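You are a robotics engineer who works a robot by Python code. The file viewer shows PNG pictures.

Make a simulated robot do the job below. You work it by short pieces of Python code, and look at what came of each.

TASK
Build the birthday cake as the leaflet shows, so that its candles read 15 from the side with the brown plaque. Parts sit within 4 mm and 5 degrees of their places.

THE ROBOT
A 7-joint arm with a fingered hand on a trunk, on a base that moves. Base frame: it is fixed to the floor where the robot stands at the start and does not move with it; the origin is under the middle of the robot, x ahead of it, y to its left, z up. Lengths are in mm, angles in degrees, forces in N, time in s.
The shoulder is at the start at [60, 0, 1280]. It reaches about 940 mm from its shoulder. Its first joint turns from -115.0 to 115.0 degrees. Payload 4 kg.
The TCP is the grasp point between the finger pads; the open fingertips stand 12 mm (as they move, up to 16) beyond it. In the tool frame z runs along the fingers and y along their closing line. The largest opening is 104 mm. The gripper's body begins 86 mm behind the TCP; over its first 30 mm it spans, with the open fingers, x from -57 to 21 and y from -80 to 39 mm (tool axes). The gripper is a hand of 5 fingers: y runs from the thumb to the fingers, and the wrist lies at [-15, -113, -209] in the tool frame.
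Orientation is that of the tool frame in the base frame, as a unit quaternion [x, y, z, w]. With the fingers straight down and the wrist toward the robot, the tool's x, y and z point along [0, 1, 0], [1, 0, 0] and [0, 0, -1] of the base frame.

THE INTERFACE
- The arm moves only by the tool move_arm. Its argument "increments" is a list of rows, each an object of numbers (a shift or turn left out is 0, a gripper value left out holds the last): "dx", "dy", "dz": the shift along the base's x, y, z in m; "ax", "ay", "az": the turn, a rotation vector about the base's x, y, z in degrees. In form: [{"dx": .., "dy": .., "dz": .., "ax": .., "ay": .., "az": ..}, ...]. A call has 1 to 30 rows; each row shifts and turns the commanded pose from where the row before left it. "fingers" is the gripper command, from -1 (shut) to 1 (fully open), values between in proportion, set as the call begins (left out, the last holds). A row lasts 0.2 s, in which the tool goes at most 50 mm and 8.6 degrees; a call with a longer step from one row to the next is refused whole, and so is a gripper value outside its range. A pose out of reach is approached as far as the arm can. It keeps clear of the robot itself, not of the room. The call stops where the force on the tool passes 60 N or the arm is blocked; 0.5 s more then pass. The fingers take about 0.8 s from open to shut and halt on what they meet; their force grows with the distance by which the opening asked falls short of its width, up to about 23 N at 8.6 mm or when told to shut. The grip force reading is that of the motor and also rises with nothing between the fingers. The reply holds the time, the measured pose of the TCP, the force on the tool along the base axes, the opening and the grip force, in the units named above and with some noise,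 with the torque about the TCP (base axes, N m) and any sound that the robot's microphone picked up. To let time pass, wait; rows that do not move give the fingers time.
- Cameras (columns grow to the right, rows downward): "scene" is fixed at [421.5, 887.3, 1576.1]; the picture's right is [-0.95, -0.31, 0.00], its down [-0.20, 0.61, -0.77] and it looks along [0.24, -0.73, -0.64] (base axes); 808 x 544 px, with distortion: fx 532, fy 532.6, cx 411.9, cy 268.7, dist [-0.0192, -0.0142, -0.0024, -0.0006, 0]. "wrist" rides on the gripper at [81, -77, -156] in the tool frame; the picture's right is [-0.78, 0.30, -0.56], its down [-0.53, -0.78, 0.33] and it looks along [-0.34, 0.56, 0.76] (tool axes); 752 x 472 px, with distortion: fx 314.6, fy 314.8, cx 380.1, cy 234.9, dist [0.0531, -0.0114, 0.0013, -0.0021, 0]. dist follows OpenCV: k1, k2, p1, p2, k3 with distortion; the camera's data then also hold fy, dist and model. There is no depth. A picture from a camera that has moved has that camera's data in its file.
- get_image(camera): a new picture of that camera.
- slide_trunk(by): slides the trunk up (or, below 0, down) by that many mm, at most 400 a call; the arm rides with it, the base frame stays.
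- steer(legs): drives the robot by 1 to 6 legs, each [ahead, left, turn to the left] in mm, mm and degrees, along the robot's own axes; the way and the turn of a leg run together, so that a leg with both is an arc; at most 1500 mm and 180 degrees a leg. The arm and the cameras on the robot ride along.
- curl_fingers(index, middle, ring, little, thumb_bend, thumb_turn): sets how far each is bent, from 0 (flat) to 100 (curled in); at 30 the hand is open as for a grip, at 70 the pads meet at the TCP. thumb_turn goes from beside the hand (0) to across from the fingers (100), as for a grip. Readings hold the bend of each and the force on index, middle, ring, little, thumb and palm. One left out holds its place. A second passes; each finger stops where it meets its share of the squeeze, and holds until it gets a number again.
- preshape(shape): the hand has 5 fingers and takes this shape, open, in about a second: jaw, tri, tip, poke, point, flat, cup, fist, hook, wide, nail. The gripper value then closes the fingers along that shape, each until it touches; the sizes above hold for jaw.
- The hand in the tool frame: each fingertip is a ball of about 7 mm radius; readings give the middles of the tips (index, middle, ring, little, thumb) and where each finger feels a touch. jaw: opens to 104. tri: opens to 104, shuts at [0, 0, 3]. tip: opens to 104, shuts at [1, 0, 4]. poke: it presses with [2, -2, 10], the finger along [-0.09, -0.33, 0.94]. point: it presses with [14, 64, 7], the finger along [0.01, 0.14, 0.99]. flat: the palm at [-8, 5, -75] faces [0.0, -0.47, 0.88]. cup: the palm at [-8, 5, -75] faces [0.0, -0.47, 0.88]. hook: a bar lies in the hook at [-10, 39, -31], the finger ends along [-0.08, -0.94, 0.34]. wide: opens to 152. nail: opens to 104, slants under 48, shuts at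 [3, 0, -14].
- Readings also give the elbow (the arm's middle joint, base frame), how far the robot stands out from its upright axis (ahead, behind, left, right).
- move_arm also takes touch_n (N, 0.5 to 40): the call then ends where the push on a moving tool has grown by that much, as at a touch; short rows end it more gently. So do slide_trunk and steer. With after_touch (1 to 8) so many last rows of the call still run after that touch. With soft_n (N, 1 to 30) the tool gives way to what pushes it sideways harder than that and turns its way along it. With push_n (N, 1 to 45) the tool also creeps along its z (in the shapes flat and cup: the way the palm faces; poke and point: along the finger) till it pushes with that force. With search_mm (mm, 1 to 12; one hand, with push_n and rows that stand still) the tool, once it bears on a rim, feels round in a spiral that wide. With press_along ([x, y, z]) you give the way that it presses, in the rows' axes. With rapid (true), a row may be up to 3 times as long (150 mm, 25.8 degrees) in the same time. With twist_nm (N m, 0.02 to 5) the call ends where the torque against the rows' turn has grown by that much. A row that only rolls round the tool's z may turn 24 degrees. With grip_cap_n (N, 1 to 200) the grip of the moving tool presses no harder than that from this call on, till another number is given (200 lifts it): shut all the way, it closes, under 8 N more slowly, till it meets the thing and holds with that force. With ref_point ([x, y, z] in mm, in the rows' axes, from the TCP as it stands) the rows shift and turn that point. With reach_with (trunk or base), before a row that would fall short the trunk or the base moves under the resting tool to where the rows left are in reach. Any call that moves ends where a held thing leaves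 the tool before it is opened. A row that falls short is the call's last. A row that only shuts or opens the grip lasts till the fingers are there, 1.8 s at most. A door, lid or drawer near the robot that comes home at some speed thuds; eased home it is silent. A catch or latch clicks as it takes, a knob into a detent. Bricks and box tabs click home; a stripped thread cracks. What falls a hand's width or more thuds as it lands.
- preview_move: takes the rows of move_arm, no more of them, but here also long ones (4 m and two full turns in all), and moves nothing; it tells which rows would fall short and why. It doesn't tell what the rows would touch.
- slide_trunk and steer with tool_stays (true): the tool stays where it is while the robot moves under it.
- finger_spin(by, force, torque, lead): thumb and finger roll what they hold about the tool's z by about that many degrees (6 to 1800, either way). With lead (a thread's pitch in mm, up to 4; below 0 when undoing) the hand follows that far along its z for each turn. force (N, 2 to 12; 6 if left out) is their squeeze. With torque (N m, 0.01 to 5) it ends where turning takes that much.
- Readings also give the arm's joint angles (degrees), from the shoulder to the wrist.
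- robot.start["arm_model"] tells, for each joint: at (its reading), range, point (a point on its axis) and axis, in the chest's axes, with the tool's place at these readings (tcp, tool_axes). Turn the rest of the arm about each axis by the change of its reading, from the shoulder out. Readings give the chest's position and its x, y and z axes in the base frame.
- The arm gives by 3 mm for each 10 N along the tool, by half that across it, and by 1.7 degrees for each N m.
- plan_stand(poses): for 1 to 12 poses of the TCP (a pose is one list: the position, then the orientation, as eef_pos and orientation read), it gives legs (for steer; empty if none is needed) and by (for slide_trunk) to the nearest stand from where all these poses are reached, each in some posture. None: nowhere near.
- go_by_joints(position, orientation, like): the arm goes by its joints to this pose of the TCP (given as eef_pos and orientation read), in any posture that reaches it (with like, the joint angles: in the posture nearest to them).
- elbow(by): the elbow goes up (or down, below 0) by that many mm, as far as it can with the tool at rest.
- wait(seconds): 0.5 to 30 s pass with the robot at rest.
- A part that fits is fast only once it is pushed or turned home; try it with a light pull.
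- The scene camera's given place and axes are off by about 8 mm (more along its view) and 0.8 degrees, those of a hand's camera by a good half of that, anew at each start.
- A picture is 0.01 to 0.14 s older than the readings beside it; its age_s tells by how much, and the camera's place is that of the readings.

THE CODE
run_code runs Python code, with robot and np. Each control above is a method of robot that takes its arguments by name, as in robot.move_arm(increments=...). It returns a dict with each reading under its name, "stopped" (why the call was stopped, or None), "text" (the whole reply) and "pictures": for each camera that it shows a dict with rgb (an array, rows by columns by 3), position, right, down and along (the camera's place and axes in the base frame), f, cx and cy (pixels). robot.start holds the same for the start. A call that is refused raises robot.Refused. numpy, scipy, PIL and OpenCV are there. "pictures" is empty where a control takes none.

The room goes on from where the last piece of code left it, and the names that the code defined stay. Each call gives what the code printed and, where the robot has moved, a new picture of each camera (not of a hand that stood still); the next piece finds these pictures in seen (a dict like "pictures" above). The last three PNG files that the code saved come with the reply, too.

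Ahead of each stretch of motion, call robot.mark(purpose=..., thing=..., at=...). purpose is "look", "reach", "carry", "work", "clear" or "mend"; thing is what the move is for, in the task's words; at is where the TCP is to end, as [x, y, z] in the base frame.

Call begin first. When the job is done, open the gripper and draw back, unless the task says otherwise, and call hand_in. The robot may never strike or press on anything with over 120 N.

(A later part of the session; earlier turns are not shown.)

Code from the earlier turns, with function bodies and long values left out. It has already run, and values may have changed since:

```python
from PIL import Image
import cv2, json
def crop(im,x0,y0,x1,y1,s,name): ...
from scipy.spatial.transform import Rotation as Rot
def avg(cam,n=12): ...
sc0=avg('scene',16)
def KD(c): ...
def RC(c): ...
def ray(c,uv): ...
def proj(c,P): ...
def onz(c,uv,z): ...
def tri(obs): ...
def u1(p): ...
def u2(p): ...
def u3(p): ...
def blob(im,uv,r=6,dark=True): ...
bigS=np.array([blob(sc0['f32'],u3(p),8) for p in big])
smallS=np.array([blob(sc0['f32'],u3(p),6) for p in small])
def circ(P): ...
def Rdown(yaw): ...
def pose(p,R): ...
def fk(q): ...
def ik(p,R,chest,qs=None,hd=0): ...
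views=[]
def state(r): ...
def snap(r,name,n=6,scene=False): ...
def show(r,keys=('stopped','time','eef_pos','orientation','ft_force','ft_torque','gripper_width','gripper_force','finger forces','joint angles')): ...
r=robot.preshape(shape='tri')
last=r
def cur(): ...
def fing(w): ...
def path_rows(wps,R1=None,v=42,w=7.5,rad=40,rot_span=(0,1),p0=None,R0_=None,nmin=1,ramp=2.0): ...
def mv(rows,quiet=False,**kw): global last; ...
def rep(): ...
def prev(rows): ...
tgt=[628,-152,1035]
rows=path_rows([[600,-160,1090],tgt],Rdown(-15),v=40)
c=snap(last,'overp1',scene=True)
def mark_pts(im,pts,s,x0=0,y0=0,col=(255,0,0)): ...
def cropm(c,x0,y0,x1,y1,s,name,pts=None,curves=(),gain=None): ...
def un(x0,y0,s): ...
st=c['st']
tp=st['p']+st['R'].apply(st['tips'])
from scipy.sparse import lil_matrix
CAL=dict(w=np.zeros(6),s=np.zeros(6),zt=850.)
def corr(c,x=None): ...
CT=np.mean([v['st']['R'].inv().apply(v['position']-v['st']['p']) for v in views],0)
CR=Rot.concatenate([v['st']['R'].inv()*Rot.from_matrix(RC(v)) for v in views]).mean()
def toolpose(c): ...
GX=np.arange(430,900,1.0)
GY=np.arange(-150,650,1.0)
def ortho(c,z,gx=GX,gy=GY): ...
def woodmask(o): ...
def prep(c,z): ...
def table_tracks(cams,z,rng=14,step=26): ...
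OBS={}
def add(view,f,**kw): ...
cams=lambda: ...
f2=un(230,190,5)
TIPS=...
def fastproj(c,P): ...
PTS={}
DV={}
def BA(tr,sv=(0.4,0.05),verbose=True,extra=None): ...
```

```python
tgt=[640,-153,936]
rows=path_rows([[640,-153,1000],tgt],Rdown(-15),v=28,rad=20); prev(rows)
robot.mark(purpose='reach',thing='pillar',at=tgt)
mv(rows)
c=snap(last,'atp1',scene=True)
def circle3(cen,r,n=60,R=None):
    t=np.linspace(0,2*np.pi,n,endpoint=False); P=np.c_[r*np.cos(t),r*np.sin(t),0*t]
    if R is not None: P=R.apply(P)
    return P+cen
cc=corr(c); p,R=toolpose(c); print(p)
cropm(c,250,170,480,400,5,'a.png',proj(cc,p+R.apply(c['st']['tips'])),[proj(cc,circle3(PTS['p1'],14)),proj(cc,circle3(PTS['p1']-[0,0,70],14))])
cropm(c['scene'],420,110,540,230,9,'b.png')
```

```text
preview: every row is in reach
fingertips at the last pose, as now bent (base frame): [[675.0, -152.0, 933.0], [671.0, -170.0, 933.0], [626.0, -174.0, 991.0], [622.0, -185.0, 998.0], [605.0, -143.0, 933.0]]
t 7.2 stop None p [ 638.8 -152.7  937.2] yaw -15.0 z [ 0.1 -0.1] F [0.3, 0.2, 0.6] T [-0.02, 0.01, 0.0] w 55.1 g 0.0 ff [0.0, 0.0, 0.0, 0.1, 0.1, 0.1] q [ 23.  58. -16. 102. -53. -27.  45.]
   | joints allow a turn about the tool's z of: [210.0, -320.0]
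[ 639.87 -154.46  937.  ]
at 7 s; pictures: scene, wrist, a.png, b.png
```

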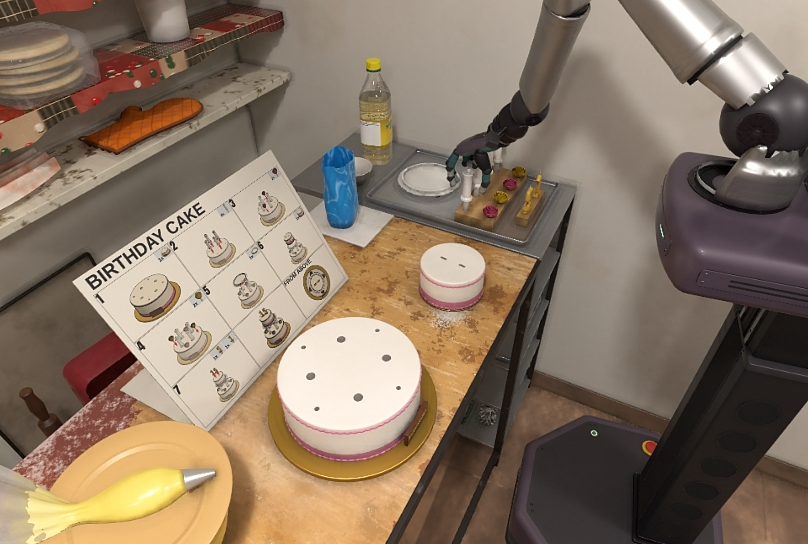

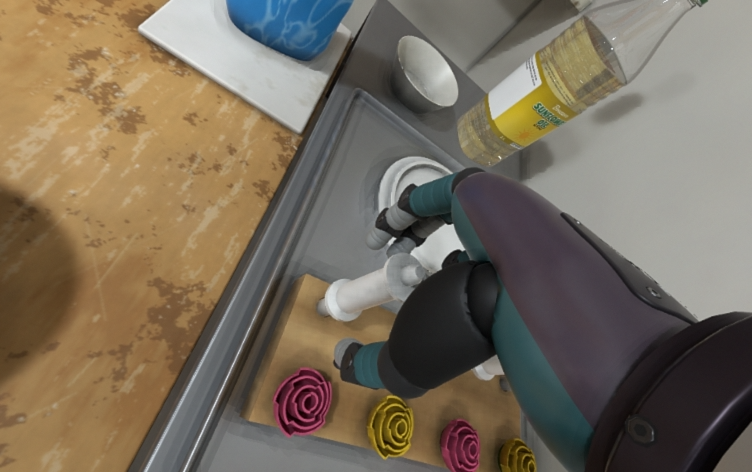

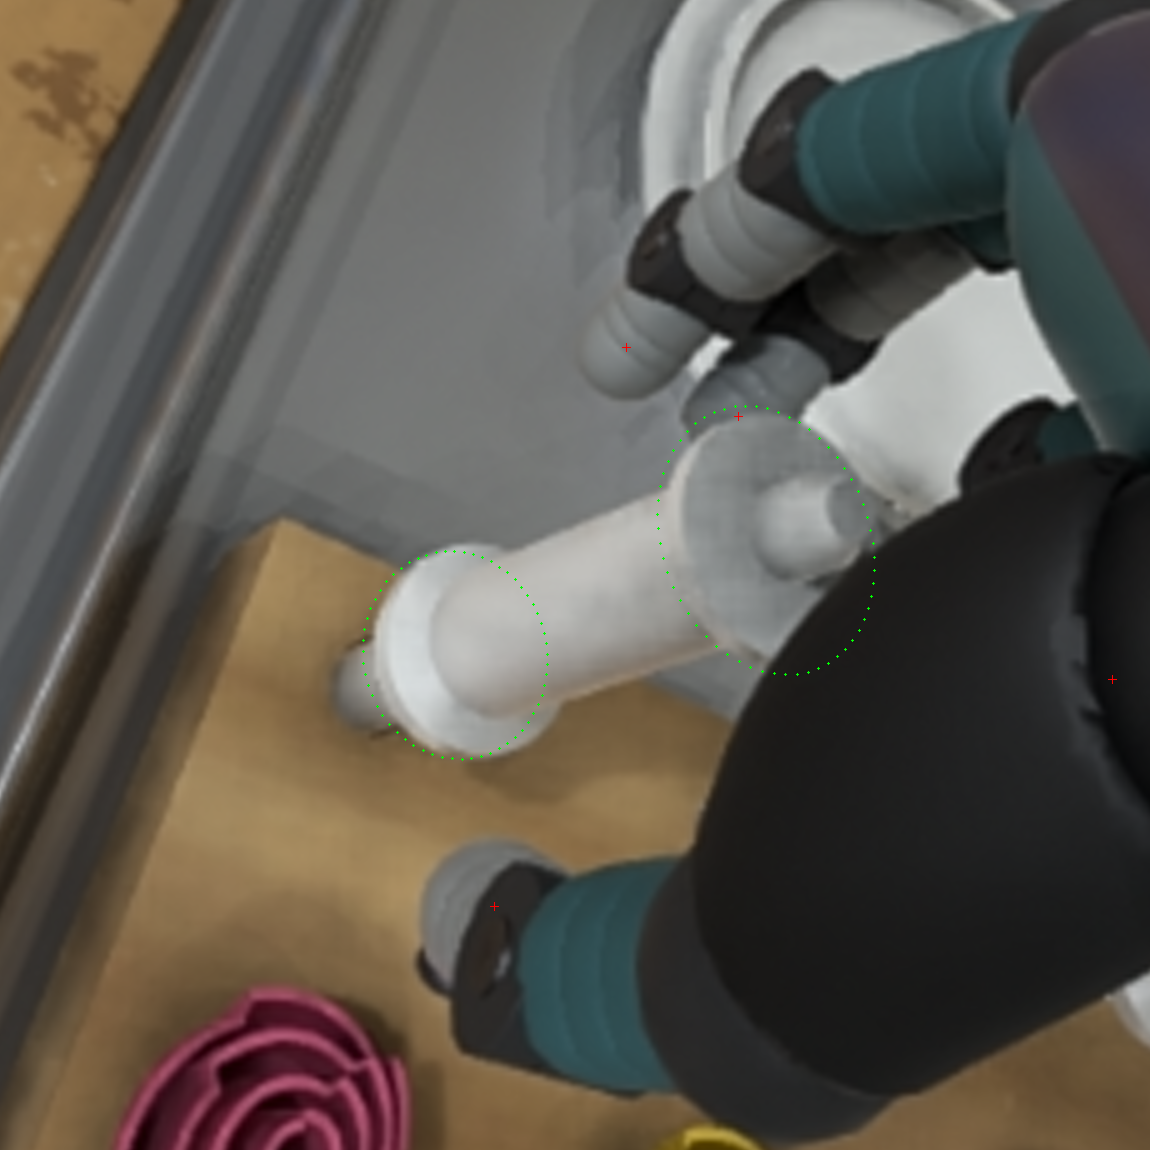

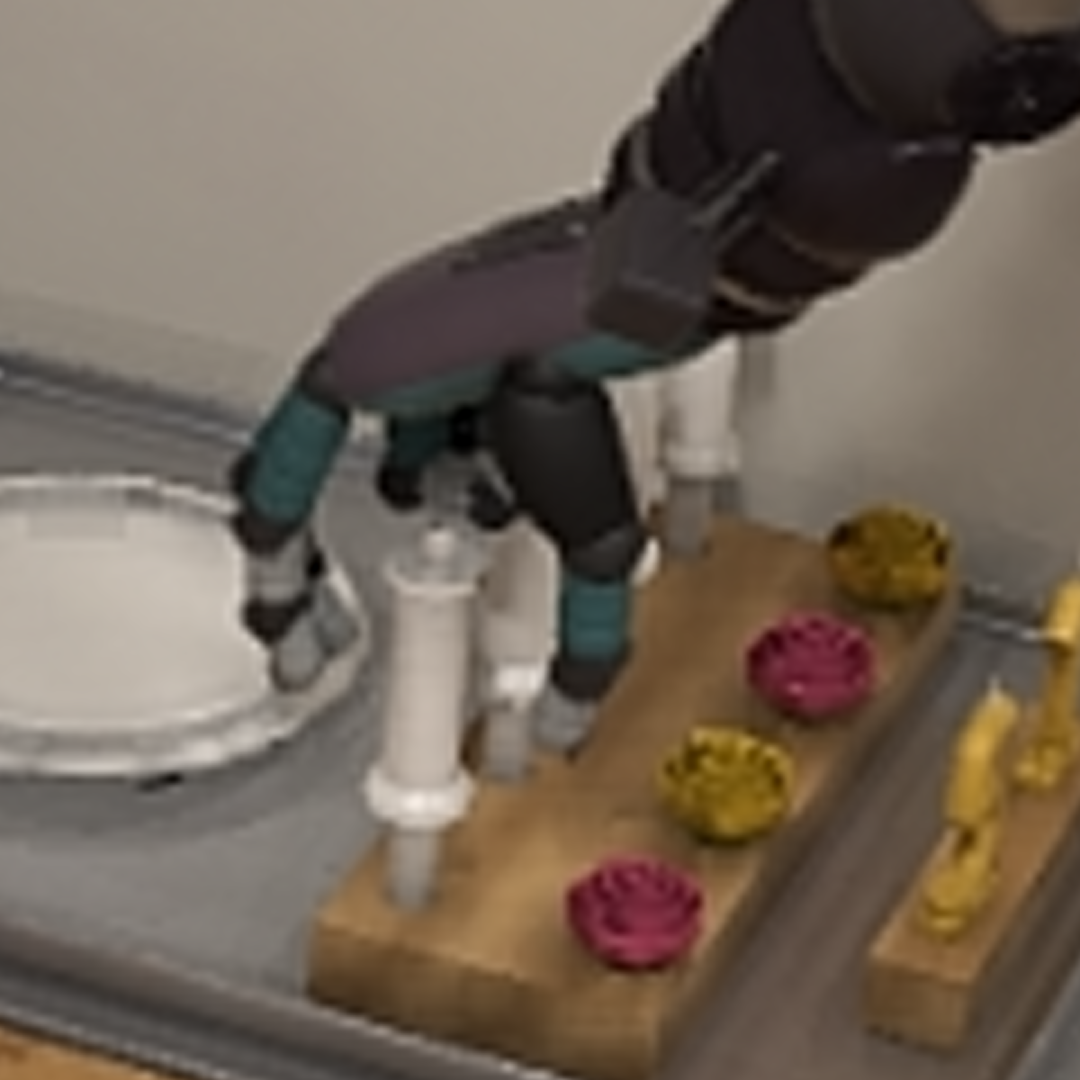

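```python
Z=dict(dx=0.,dy=0.,dz=0.)
add('atp1',un(250,170,5),bFL=(283,517),p1=(778,540))
CMD=[np.array([640.,-153.,936.]),Rdown(-15)]
def meas(): return np.array(last['eef_pos'],float),Rot.from_quat(last['orientation'])
def cur(): return CMD[0].copy(),CMD[1]
def rep():
    p,R=meas(); z=R.apply([0,0,1]); y=R.apply([0,1,0])
    print('t',last['time'],'stop',last['stopped'],'p',p,'cmd',CMD[0],'yaw %.1f'%np.degrees(np.arctan2(y[1],y[0])),'z',np.round(z*57.3,1)[:2],'F',last['ft_force'],'T',last['ft_torque'],'w',last['gripper_width'],'g',last['gripper_force'],'ff',last['finger forces'],'q',np.round(last['joint angles']))
    for l in last['text'].split('\n'):
        if not any(l.startswith(k) for k in ('time','eef_pos','orientation','ft_force:','ft_torque','gripper_','shape','bend','finger forces','fingertips','joint angles','elbow','trunk travel','robot x','stands out','chest','joints allow')): print('   |',l)
def mv(rows,quiet=False,**kw):
    global last
    assert len(rows)<=30,len(rows)
    last=robot.move_arm(increments=rows,**kw)
    for r_ in rows:
        CMD[0]=CMD[0]+1e3*np.array([r_.get(k,0) for k in('dx','dy','dz')]); CMD[1]=Rot.from_rotvec([r_.get(k,0) for k in('ax','ay','az')],degrees=True)*CMD[1]
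    p,R=meas()
    if last['stopped'] or 'push_n' in kw or 'soft_n' in kw or np.linalg.norm(p-CMD[0])>6:
        CMD[0]=p
        if (R*CMD[1].inv()).magnitude()>np.radians(1.0): CMD[1]=R
    if not quiet: rep()
    return last
robot.mark(purpose='reach',thing='pillar',at=[640,-153,936])
mv([Z],fingers=-1,grip_cap_n=14); print(last['fingertips'])
c=snap(last,'gp1',scene=True)
cc=corr(c); p,R=toolpose(c); print(p)
cropm(c,250,170,480,400,5,'a.png',proj(cc,p+R.apply(c['st']['tips'])),[proj(cc,circle3(PTS['p1'],14)),proj(cc,circle3(PTS['p1']-[0,0,70],14))])
cropm(c['scene'],420,110,540,230,9,'b.png')
```

```text
t 9.5 stop None p [ 638.7 -152.4  936.9] cmd [ 640. -153.  936.] yaw -15.0 z [-0.1 -0.1] F [1.0, -0.1, 0.6] T [0.0, 0.0, 0.02] w 8.2 g 10.2 ff [5.1, 6.4, 0.0, 0.1, 10.1, 0.0] q [ 23.  58. -16. 102. -53. -27.  44.]
   | mean force: [-0.05, -0.22, 0.15]
   | touch: [[4.9, 4.5, 5.4], [-6.2, 7.2, 3.2], -, -, [-0.3, -11.1, 2.7]]
[[10.4, 7.3, 3.7], [-8.1, 10.4, 3.2], [-24.6, -7.2, -59.0], [-35.9, -8.1, -66.1], [0.2, -16.6, 2.4]]
[ 639.71 -154.18  936.79]
at 9 s; pictures: scene, wrist, a.png, b.png
```

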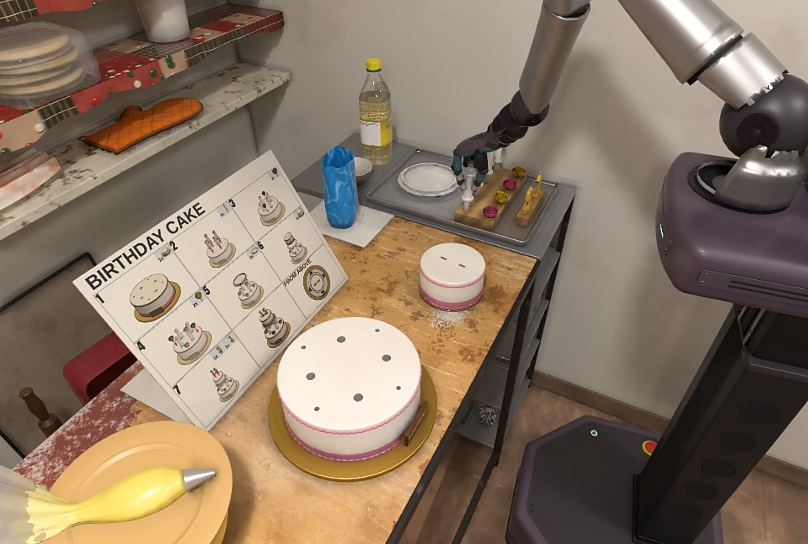

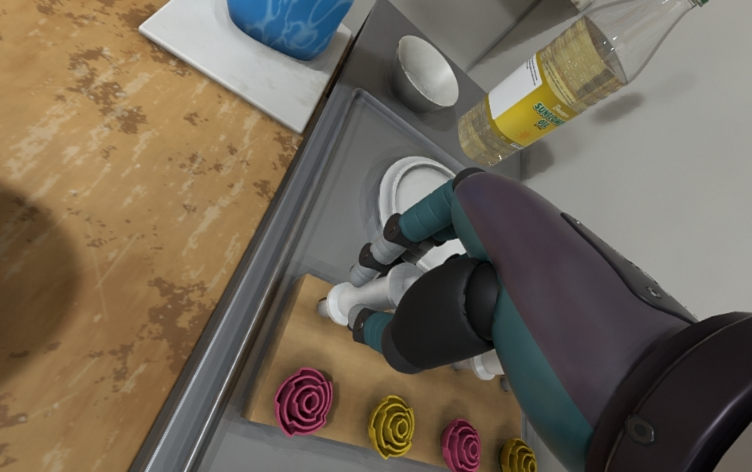

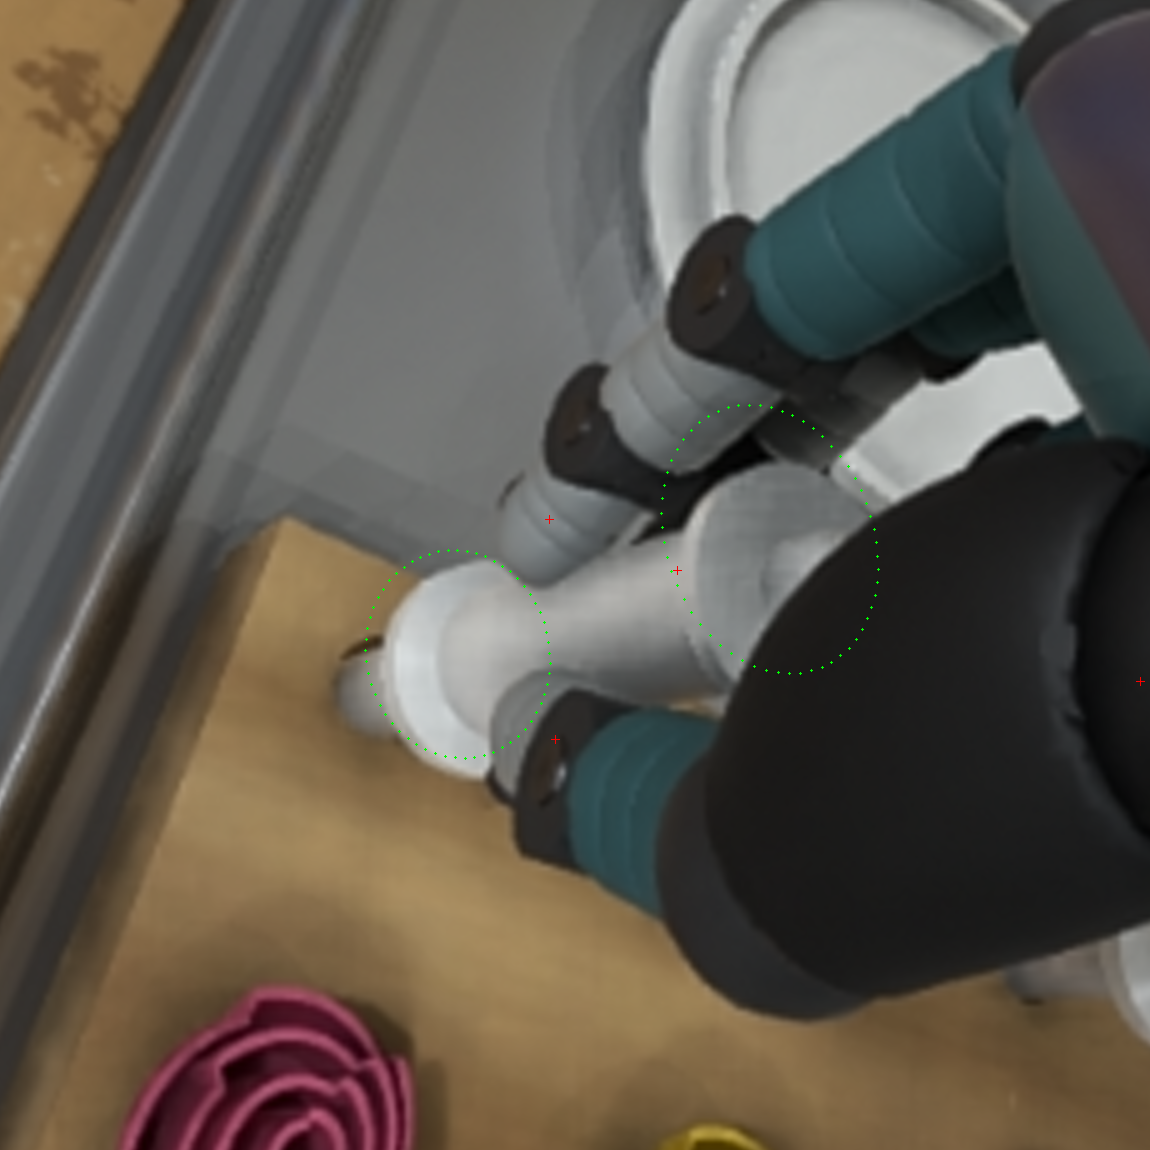

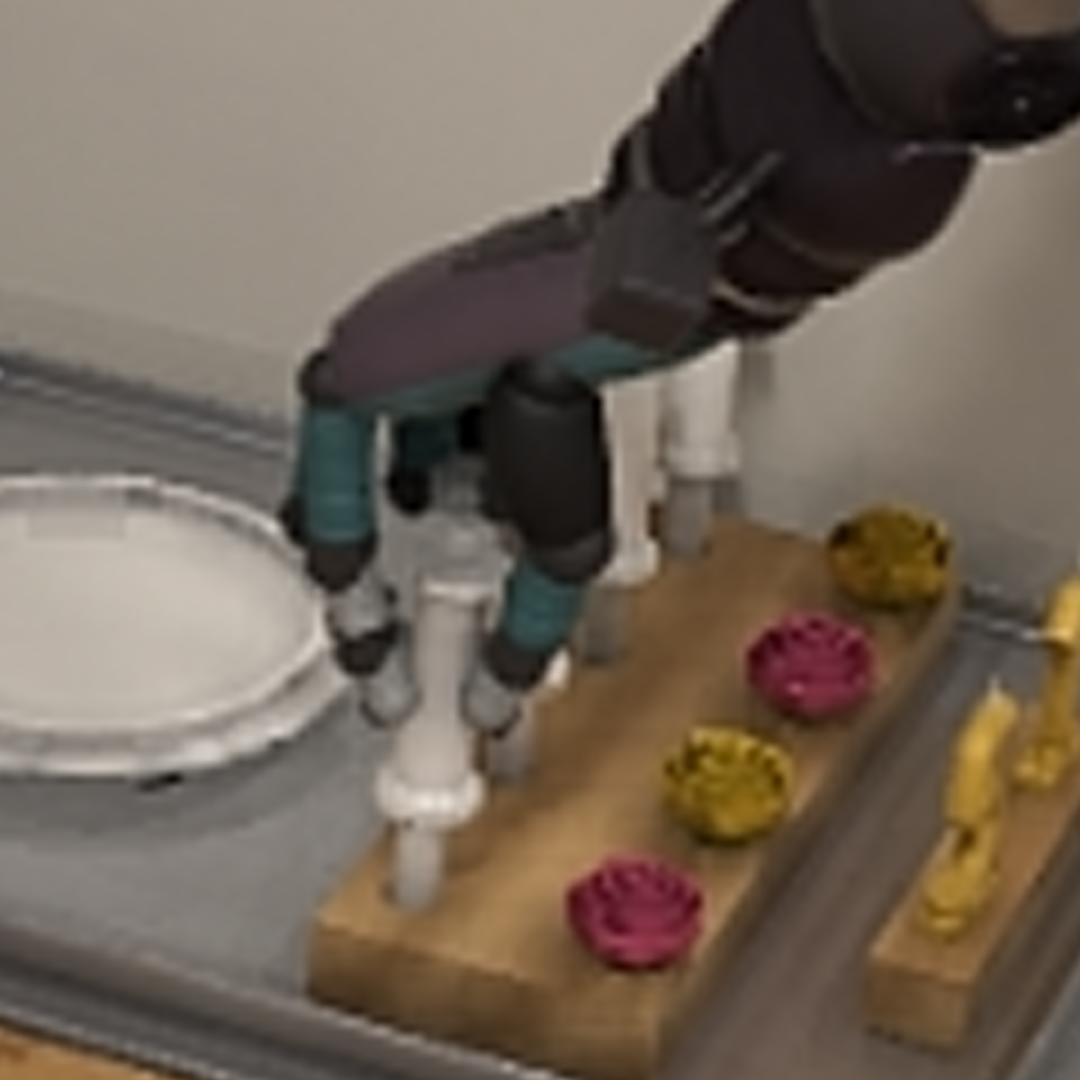

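```python
BA(table_tracks([v for v in views if v['name']!='gp1']+[sc0],CAL['zt']),sv=(0.7,0.06),verbose=False) if False else None
views=[v for v in views if v['name']!='gp1']; gp1=c
BA(table_tracks(views+[sc0],CAL['zt']),sv=(0.7,0.06),verbose=False); print(CAL,PTS['p1'])
for z in (920,925,930): 
    B=onz(corr(sc0),bigS,z); print(z,circ(B),B[:,:2].ravel())
tgt=[733,447,1055]
rows=path_rows([[640.5,-153,975]],v=14,ramp=1.5)[:-1]
p1_=cur()[0]+1e3*np.sum([[r['dx'],r['dy'],r['dz']] for r in rows],0)
rows+=path_rows([[640.5,-153,1060],[700,200,1085],tgt],Rdown(15),p0=p1_,v=46,rad=70,rot_span=(.12,.95),ramp=1.5)
print(len(rows)); prev(rows)
```

```text
{'w': array([ 5.08,  2.3 ,  0.81, -0.27, -0.4 , -0.22]), 's': array([-1.1 , -1.24, -3.11, -0.4 , -0.37, -0.16]), 'zt': np.float64(840.1744215010551)} [ 640.4  -153.41  969.37]
920 (array([690.27, 409.58]), np.float64(60.9965888200665), np.float64(0.06894609949686016)) [726.27 360.25 640.9  373.87 653.94 458.66 739.42 445.58]
925 (array([688.24, 413.22]), np.float64(60.533824224914646), np.float64(0.06842302411778682)) [723.96 364.27 639.24 377.78 652.18 461.93 737.01 448.95]
930 (array([686.2 , 416.85]), np.float64(60.07105962976206), np.float64(0.06789994873865529)) [721.66 368.28 637.58 381.69 650.42 465.19 734.61 452.32]
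19
preview: every row is in reach
fingertips at the last pose, as now bent (base frame): [[737.0, 459.0, 1051.0], [745.0, 443.0, 1051.0], [732.0, 422.0, 1114.0], [734.0, 411.0, 1121.0], [717.0, 444.0, 1052.0]]
at 9 s; pictures: scene, wrist
```

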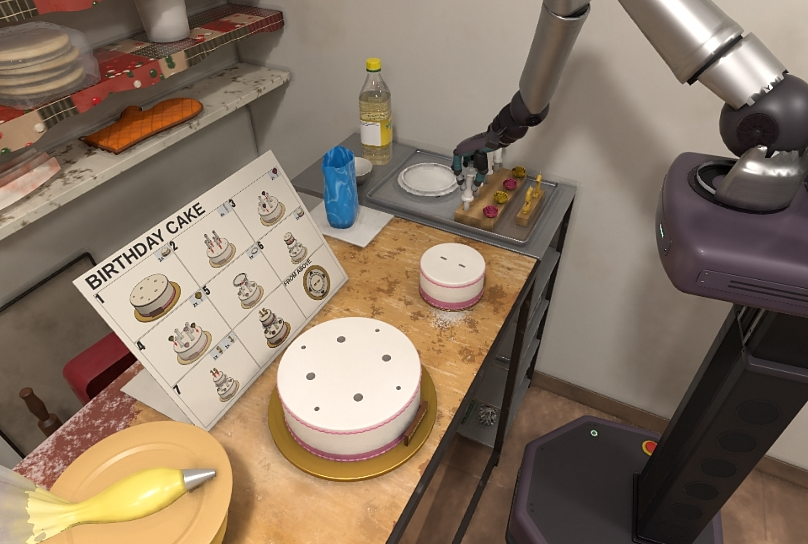

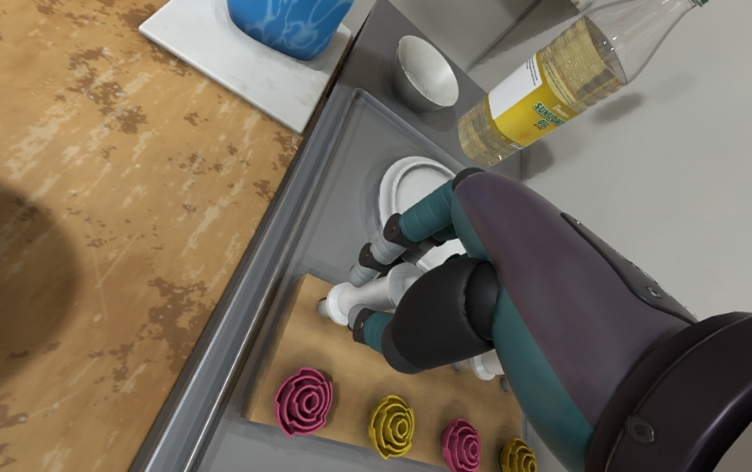

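```python
tgt=[734,451,1052]
robot.mark(purpose='carry',thing='pillar',at=tgt)
mv(path_rows([[640.5,-153,980]],v=14,ramp=1.2))
ok=last['stopped'] is None and abs(last['ft_force'][2])<2 and last['gripper_force']>5
if ok:
    mv(path_rows([[640.5,-153,1050],[700,200,1080],tgt],Rdown(15),v=46,rad=70,rot_span=(.1,.95)))
print(last['fingertips'])
c=snap(last,'overD',scene=True,n=10)
cropm(c,0,0,752,472,2,'a.png')
cropm(c['scene'],250,200,430,420,6,'b.png')
```

```text
t 11.1 stop None p [ 639.7 -152.3  980.6] cmd [ 640.5 -153.   980. ] yaw -15.0 z [-0.1 -0.1] F [0.6, 0.2, -0.9] T [-0.01, 0.02, 0.01] w 7.5 g 10.6 ff [4.7, 6.3, 0.0, 0.0, 10.2, 0.0] q [ 25.  51. -14. 104. -62. -23.  50.]
   | touch: [[4.9, 4.3, 4.7], [-6.8, 7.4, 4.8], -, -, [-0.8, -10.8, 3.2]]
t 15.7 stop None p [ 732.8  450.9 1053.1] cmd [ 734.  451. 1052.] yaw 15.1 z [-0.2  0.3] F [-0.1, 1.0, 0.1] T [-0.03, -0.06, 0.03] w 7.0 g 14.0 ff [5.5, 8.1, 0.0, 0.0, 12.6, 0.1] q [-33.  51.   0.  82. -45.  16.  59.]
   | touch: [[6.5, 2.0, 4.4], [-7.2, 7.6, 4.1], -, -, [-0.5, -9.7, 3.0]]
[[9.9, 5.0, 4.0], [-9.9, 10.8, 3.6], [-25.4, -4.9, -64.7], [-37.2, -4.9, -70.8], [0.8, -15.6, 2.8]]
at 16 s; pictures: scene, wrist, a.png, b.png
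```

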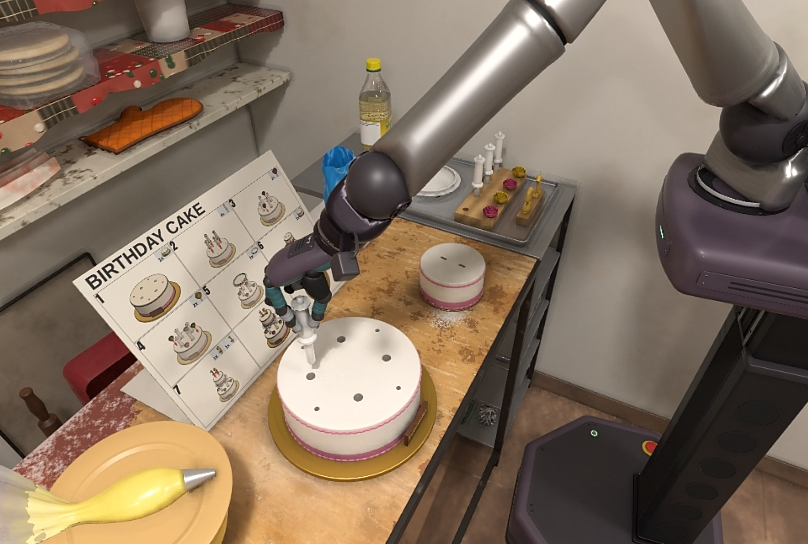

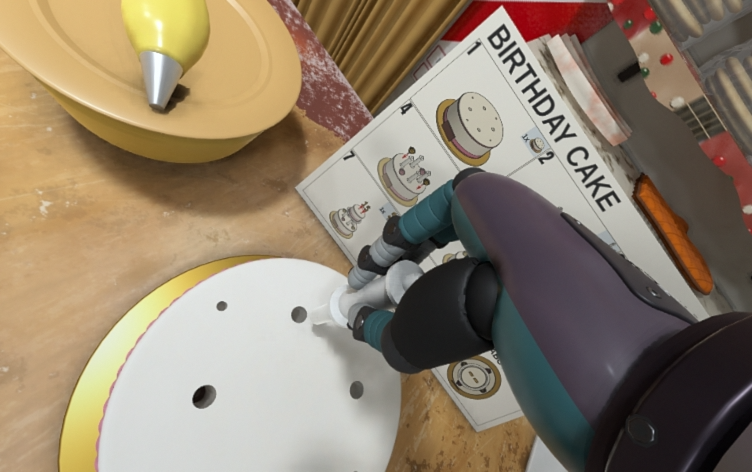

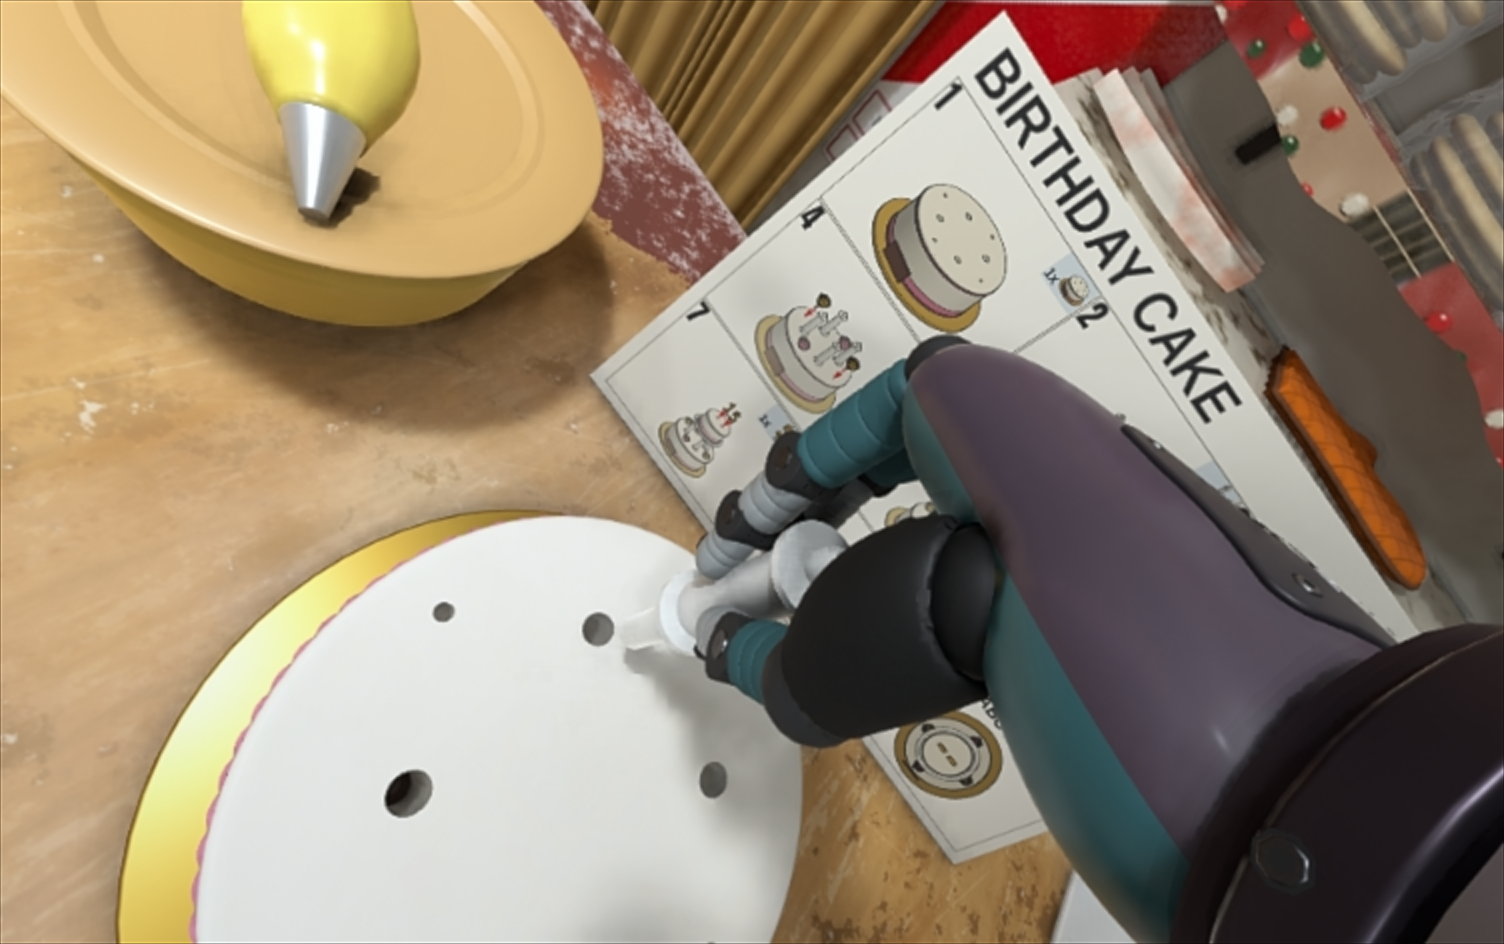

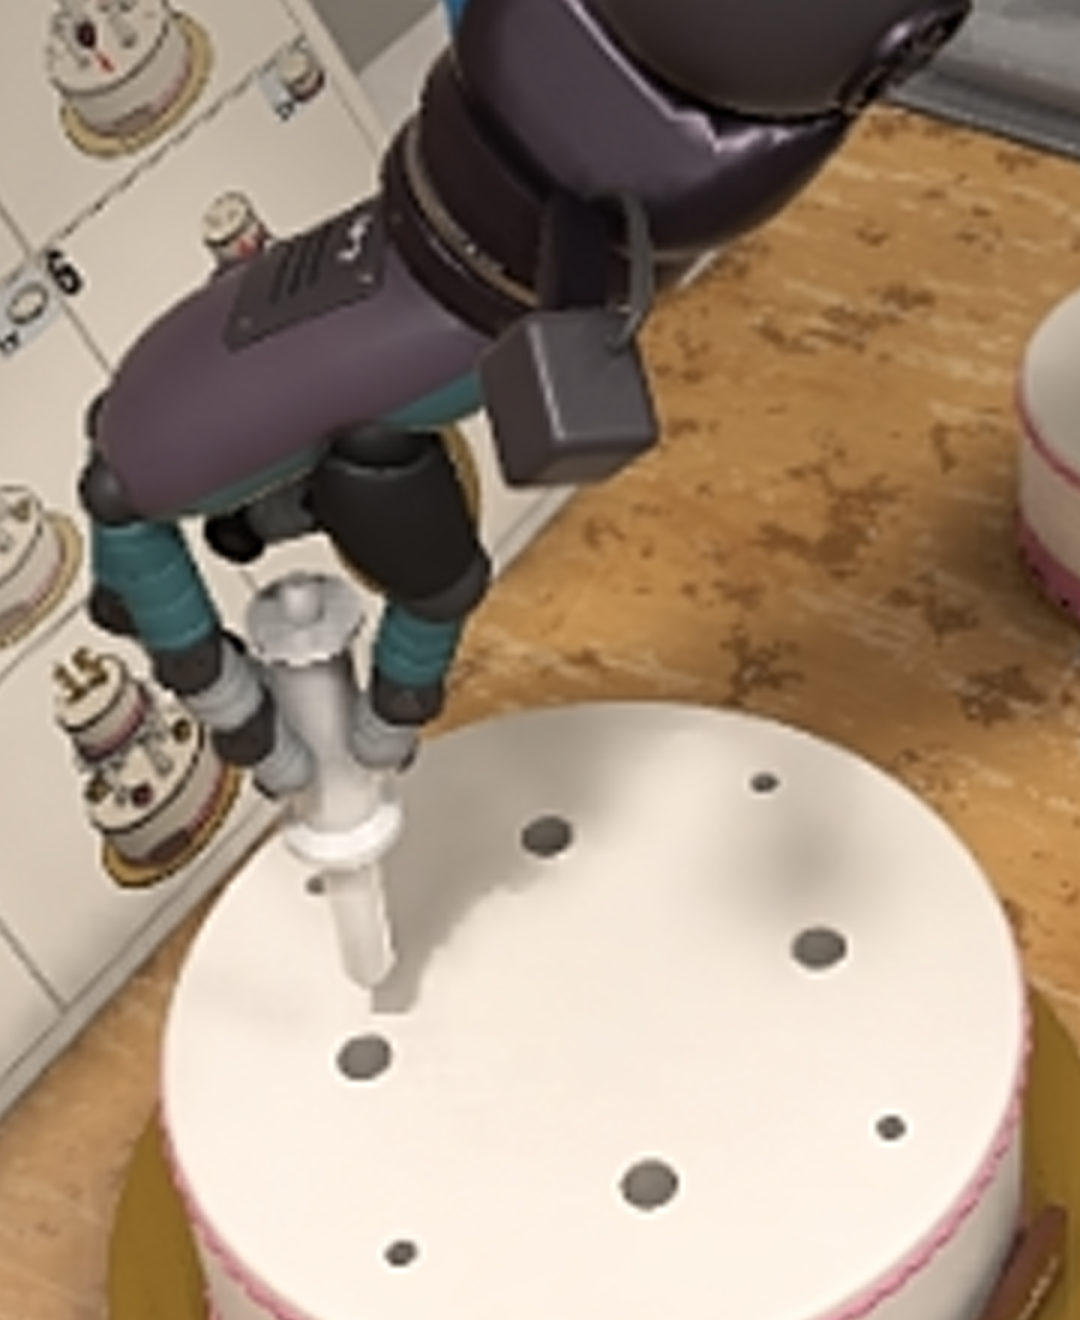

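```python
for k,uv in zip(['hC','hA','hB','hD'],bigS): OBS[k]={'scene':uv}
for k,uv in zip(['hR','hF','hL','hK'],smallS): OBS[k]={'scene':uv}
def hole_center(c,uv,r):
    g=c['f32'].mean(2); x,y=int(round(uv[0])),int(round(uv[1])); s=6
    w=cv2.resize(g[y-r:y+r+1,x-r:x+r+1],None,fx=s,fy=s,interpolation=cv2.INTER_LINEAR)
    bg=np.median(np.r_[w[0],w[-1],w[:,0],w[:,-1]]); fg=np.percentile(w[w<bg*0.75],80)
    m=(w<(bg+fg)/2).astype(np.uint8); n,lab,stt,cen=cv2.connectedComponentsWithStats(m)
    k=1+np.argmin(np.linalg.norm(cen[1:]-np.array(w.shape)/2,axis=1)-np.sqrt(stt[1:,4]))
    return np.array([x-r,y-r])+(cen[k]+.5)/s-.5
for k,uv,rr in [('hD',(299,314),11),('hB',(204,396),17),('hC',(356,390),13),('hL',(221.5,305.5),9)]:
    OBS[k]['overD']=hole_center(c,uv,rr); print(k,OBS[k]['overD'])
OBS['lfBL']={'overD':np.array([295,187.5]),'scene':np.array([208,431.])}
del OBS['lfBL']
BA(table_tracks(views+[sc0],CAL['zt']),sv=(0.7,0.06))
cropm(c,285,240,445,360,8,'a.png')
cropm(c['scene'],275,285,335,385,12,'b.png')
cropm(c,435,345,515,410,14,'c.png')
```

```text
hD [298.56 314.23]
hB [203.65 396.3 ]
hC [356.38 389.43]
hL [221.31 305.62]
w [ 5.6   2.28  1.27 -0.28 -0.53 -0.11] [0.68 0.55 1.9  0.09 0.14 0.08] 
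s [-6.22 -2.85 -1.97 -0.45 -0.12 -0.09] [2.39 2.94 2.25 0.14 0.12 0.1 ] zt 840.942553141053 1.8067648070992768
  start 44 rms px 0.13 [-0.29 -0.28  0.1  -0.01  0.01  0.04]
  stand 64 rms px 0.13 [ 1.5  -0.14 -0.1  -0.04  0.01  0.02]
  overp1 41 rms px 0.08 [ 0.27  0.53  0.26  0.04 -0.   -0.04]
  atp1 29 rms px 0.07 [-0.18  0.06 -0.21 -0.01 -0.01 -0.01]
  overD 17 rms px 0.04 [-0.22 -0.07  0.06  0.02 -0.02 -0.01]
  scene 56 rms px 0.08 None
tips [-0.77 -0.1   0.5   0.12  0.37  0.16]
  r1 [ 579.36 -144.17  896.17] [1.07 1.07 1.85]
  r2 [ 567.82 -210.5   897.56] [1.06 1.1  1.84]
  r3 [ 558.06 -278.06  896.4 ] [1.08 1.16 1.86]
  r4 [ 547.14 -345.23  896.7 ] [1.1  1.24 1.89]
  p1 [ 640.3  -153.53  969.58] [1.05 1.05 1.71]
  bFL [ 661.78 -134.17  871.08] [1.18 1.16 2.05]
  p2 [ 630.51 -221.39  968.76] [1.31 1.11 1.88]
  p3 [ 619.76 -288.58  969.47] [1.34 1.2  1.91]
  bNL [ 566.58 -119.53  870.98] [1.19 1.1  1.96]
  cFL [ 521.79 -167.95  866.46] [1.43 1.1  2.69]
  cNL [ 493.79 -163.02  865.5 ] [1.32 1.11 2.65]
  w1 [ 489.12 -275.84  939.65] [1.25 1.16 2.3 ]
  w5 [ 501.92 -196.92  939.65] [1.27 1.06 2.27]
  p4 [ 608.76 -355.13  968.87] [1.53 1.34 1.99]
  s1 [627.23  91.42 912.8 ] [1.24 1.14 1.89]
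  s2 [586.62 102.53 912.82] [1.2  1.15 1.9 ]
  hC [721.31 371.23 935.06] [1.65 2.03 3.71]
  hB [650.63 468.26 936.21] [1.31 1.01 2.32]
  hD [733.97 455.09 935.92] [1.51 1.11 2.6 ]
  hL [699.27 505.22 935.98] [1.4  1.01 2.24]
at 16 s; pictures: a.png, b.png, c.png
```

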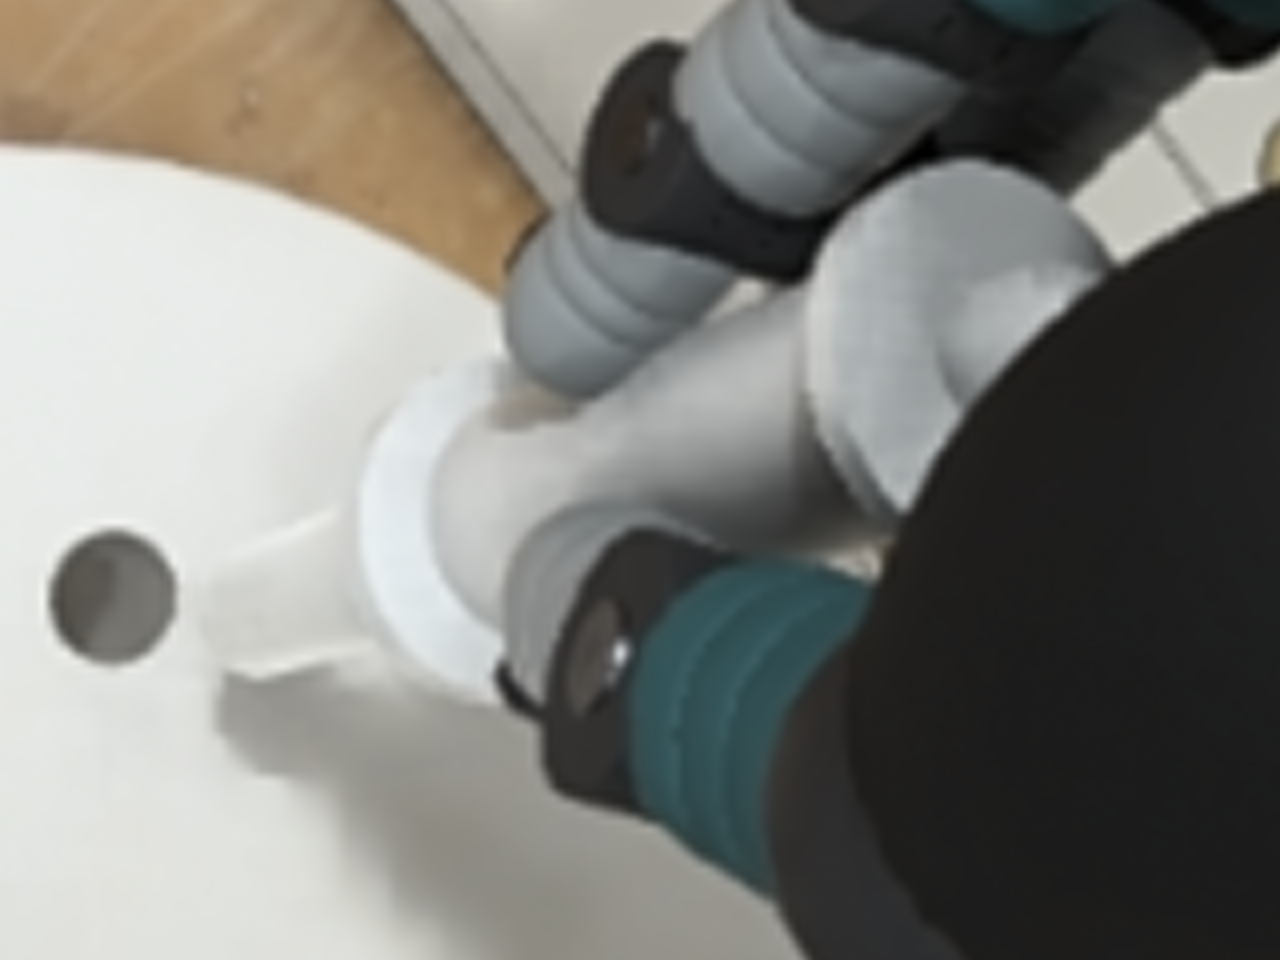

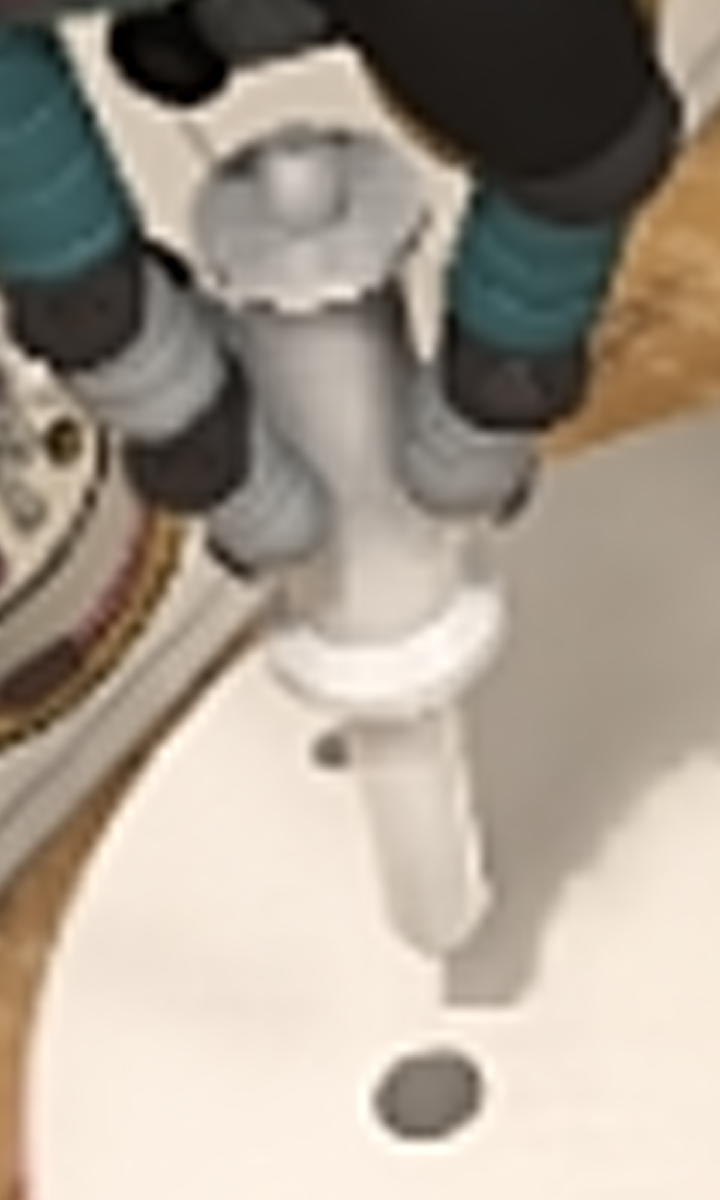

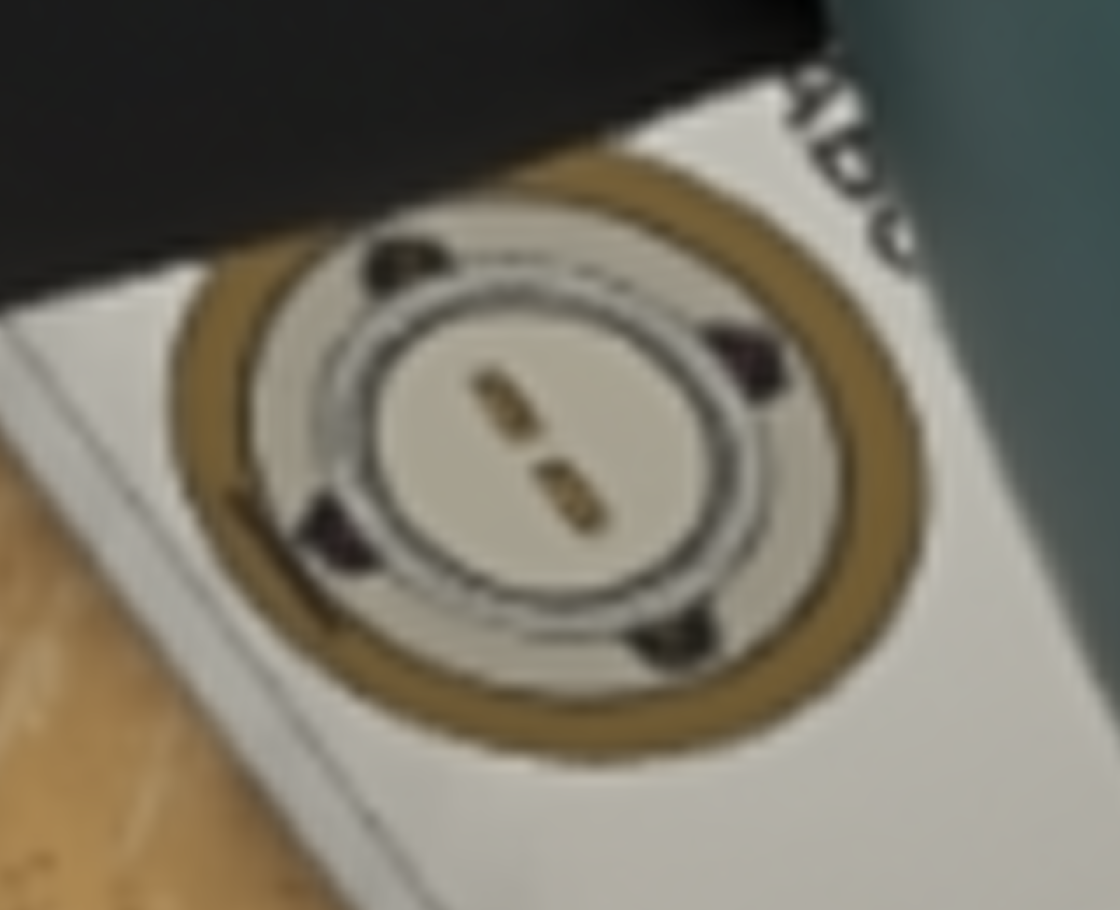

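```python
V=cams()
def circ_res(c,uvs,cen,r,ax=np.array([0,0,1.])):
    d=ray(c,np.array(uvs)); o=c['position']; t=((cen-o)@ax)/(d@ax); return np.linalg.norm(o+d*t[:,None]-cen,axis=1)-r
def line_res(c,uvs,cen,r,ax):
    d=ray(c,np.array(uvs)); n=np.cross(d,ax); n/=np.linalg.norm(n,axis=1)[:,None]; return np.abs(n@(cen-c['position']))-r
fa=un(250,170,5); ca=corr(V['atp1'])
dsc=[fa(p) for p in [(685,520),(700,455),(760,415),(830,445),(870,500),(720,630)]]
col=[fa(p) for p in [(388,650),(405,585),(470,547),(420,720),(480,755),(545,725)]]
for z in (968,970,972): print('disc',z,circ(onz(ca,dsc,z)))
for z in (900,903,906): print('col',z,circ(onz(ca,col,z)))
fb=un(285,240,8); cb=corr(c); cs=corr(c['scene']); fs=un(275,285,12)
dsc2=[fb(p) for p in [(832,330),(860,220),(960,160),(1060,200),(1105,260),(860,445),(905,505)]]
col2=[fb(p) for p in [(360,520),(385,425),(450,372),(380,620),(430,675),(490,700)]]
p,R=toolpose(c); print('tool',p)
for dz in (31,33,35): print('disc',dz,circ(onz(cb,dsc2,p[2]+dz)))
for dz in (-32,-34,-36): print('col',dz,circ(onz(cb,col2,p[2]+dz)))
print('disc tri',tri([(cb,fb((985,350))),(cs,fs((310,213)))]))
print('peg tri',tri([(cb,fb((252,617))),(cs,fs((437,893)))]))
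for dz in (-80,-85,-90): print(dz,onz(cb,fb((252,617)),p[2]+dz),onz(cs,fs((437,893)),p[2]+dz))
print('hole dia',np.linalg.norm(onz(cb,fb((50,597)),936)-onz(cb,fb((177,597)),936)),'peg',np.linalg.norm(onz(cs,fs((385,900)),970)-onz(cs,fs((490,880)),970)))
cropm(c,285,285,365,345,14,'a.png',gain=(150,240))
```

```text
disc 968 (array([ 641.27, -156.28]), np.float64(13.422145466195689), np.float64(0.2248016847249543))
disc 970 (array([ 640.39, -154.77]), np.float64(13.208418588037446), np.float64(0.22122206607096545))
disc 972 (array([ 639.52, -153.27]), np.float64(12.994691709851766), np.float64(0.2176424474170539))
col 900 (array([ 642.04, -156.25]), np.float64(13.994896687624342), np.float64(0.19074455708379057))
col 903 (array([ 641.18, -154.79]), np.float64(13.778034641293928), np.float64(0.18778881858149293))
col 906 (array([ 640.32, -153.33]), np.float64(13.561172594975364), np.float64(0.18483308007929464))
tool [ 733.77  450.98 1052.7 ]
disc 31 (array([734.08, 447.47]), np.float64(12.875704898508296), np.float64(0.13318273277601136))
disc 33 (array([732.62, 448.37]), np.float64(12.671431965096886), np.float64(0.13106979001098293))
disc 35 (array([731.15, 449.26]), np.float64(12.467159031616426), np.float64(0.12895684724602222))
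col -32 (array([731.82, 448.08]), np.float64(13.889238242365742), np.float64(0.1260437432131225))
col -34 (array([732.78, 447.49]), np.float64(14.036164758355342), np.float64(0.127377089773989))
col -36 (array([733.73, 446.9 ]), np.float64(14.183091274307248), np.float64(0.12871043633504023))
disc tri (array([ 730.77,  449.81, 1086.87]), [0.6, 0.6])
peg tri (array([731.04, 448.85, 968.99]), [0.3, 0.3])
-80 [729.33 449.64 972.7 ] [729.54 451.54 972.7 ]
-85 [731.18 448.5  967.7 ] [732.02 447.93 967.7 ]
-90 [733.03 447.35 962.7 ] [734.51 444.33 962.7 ]
hole dia 14.108590884271816 peg 12.905445433085232
at 16 s; pictures: a.png
```

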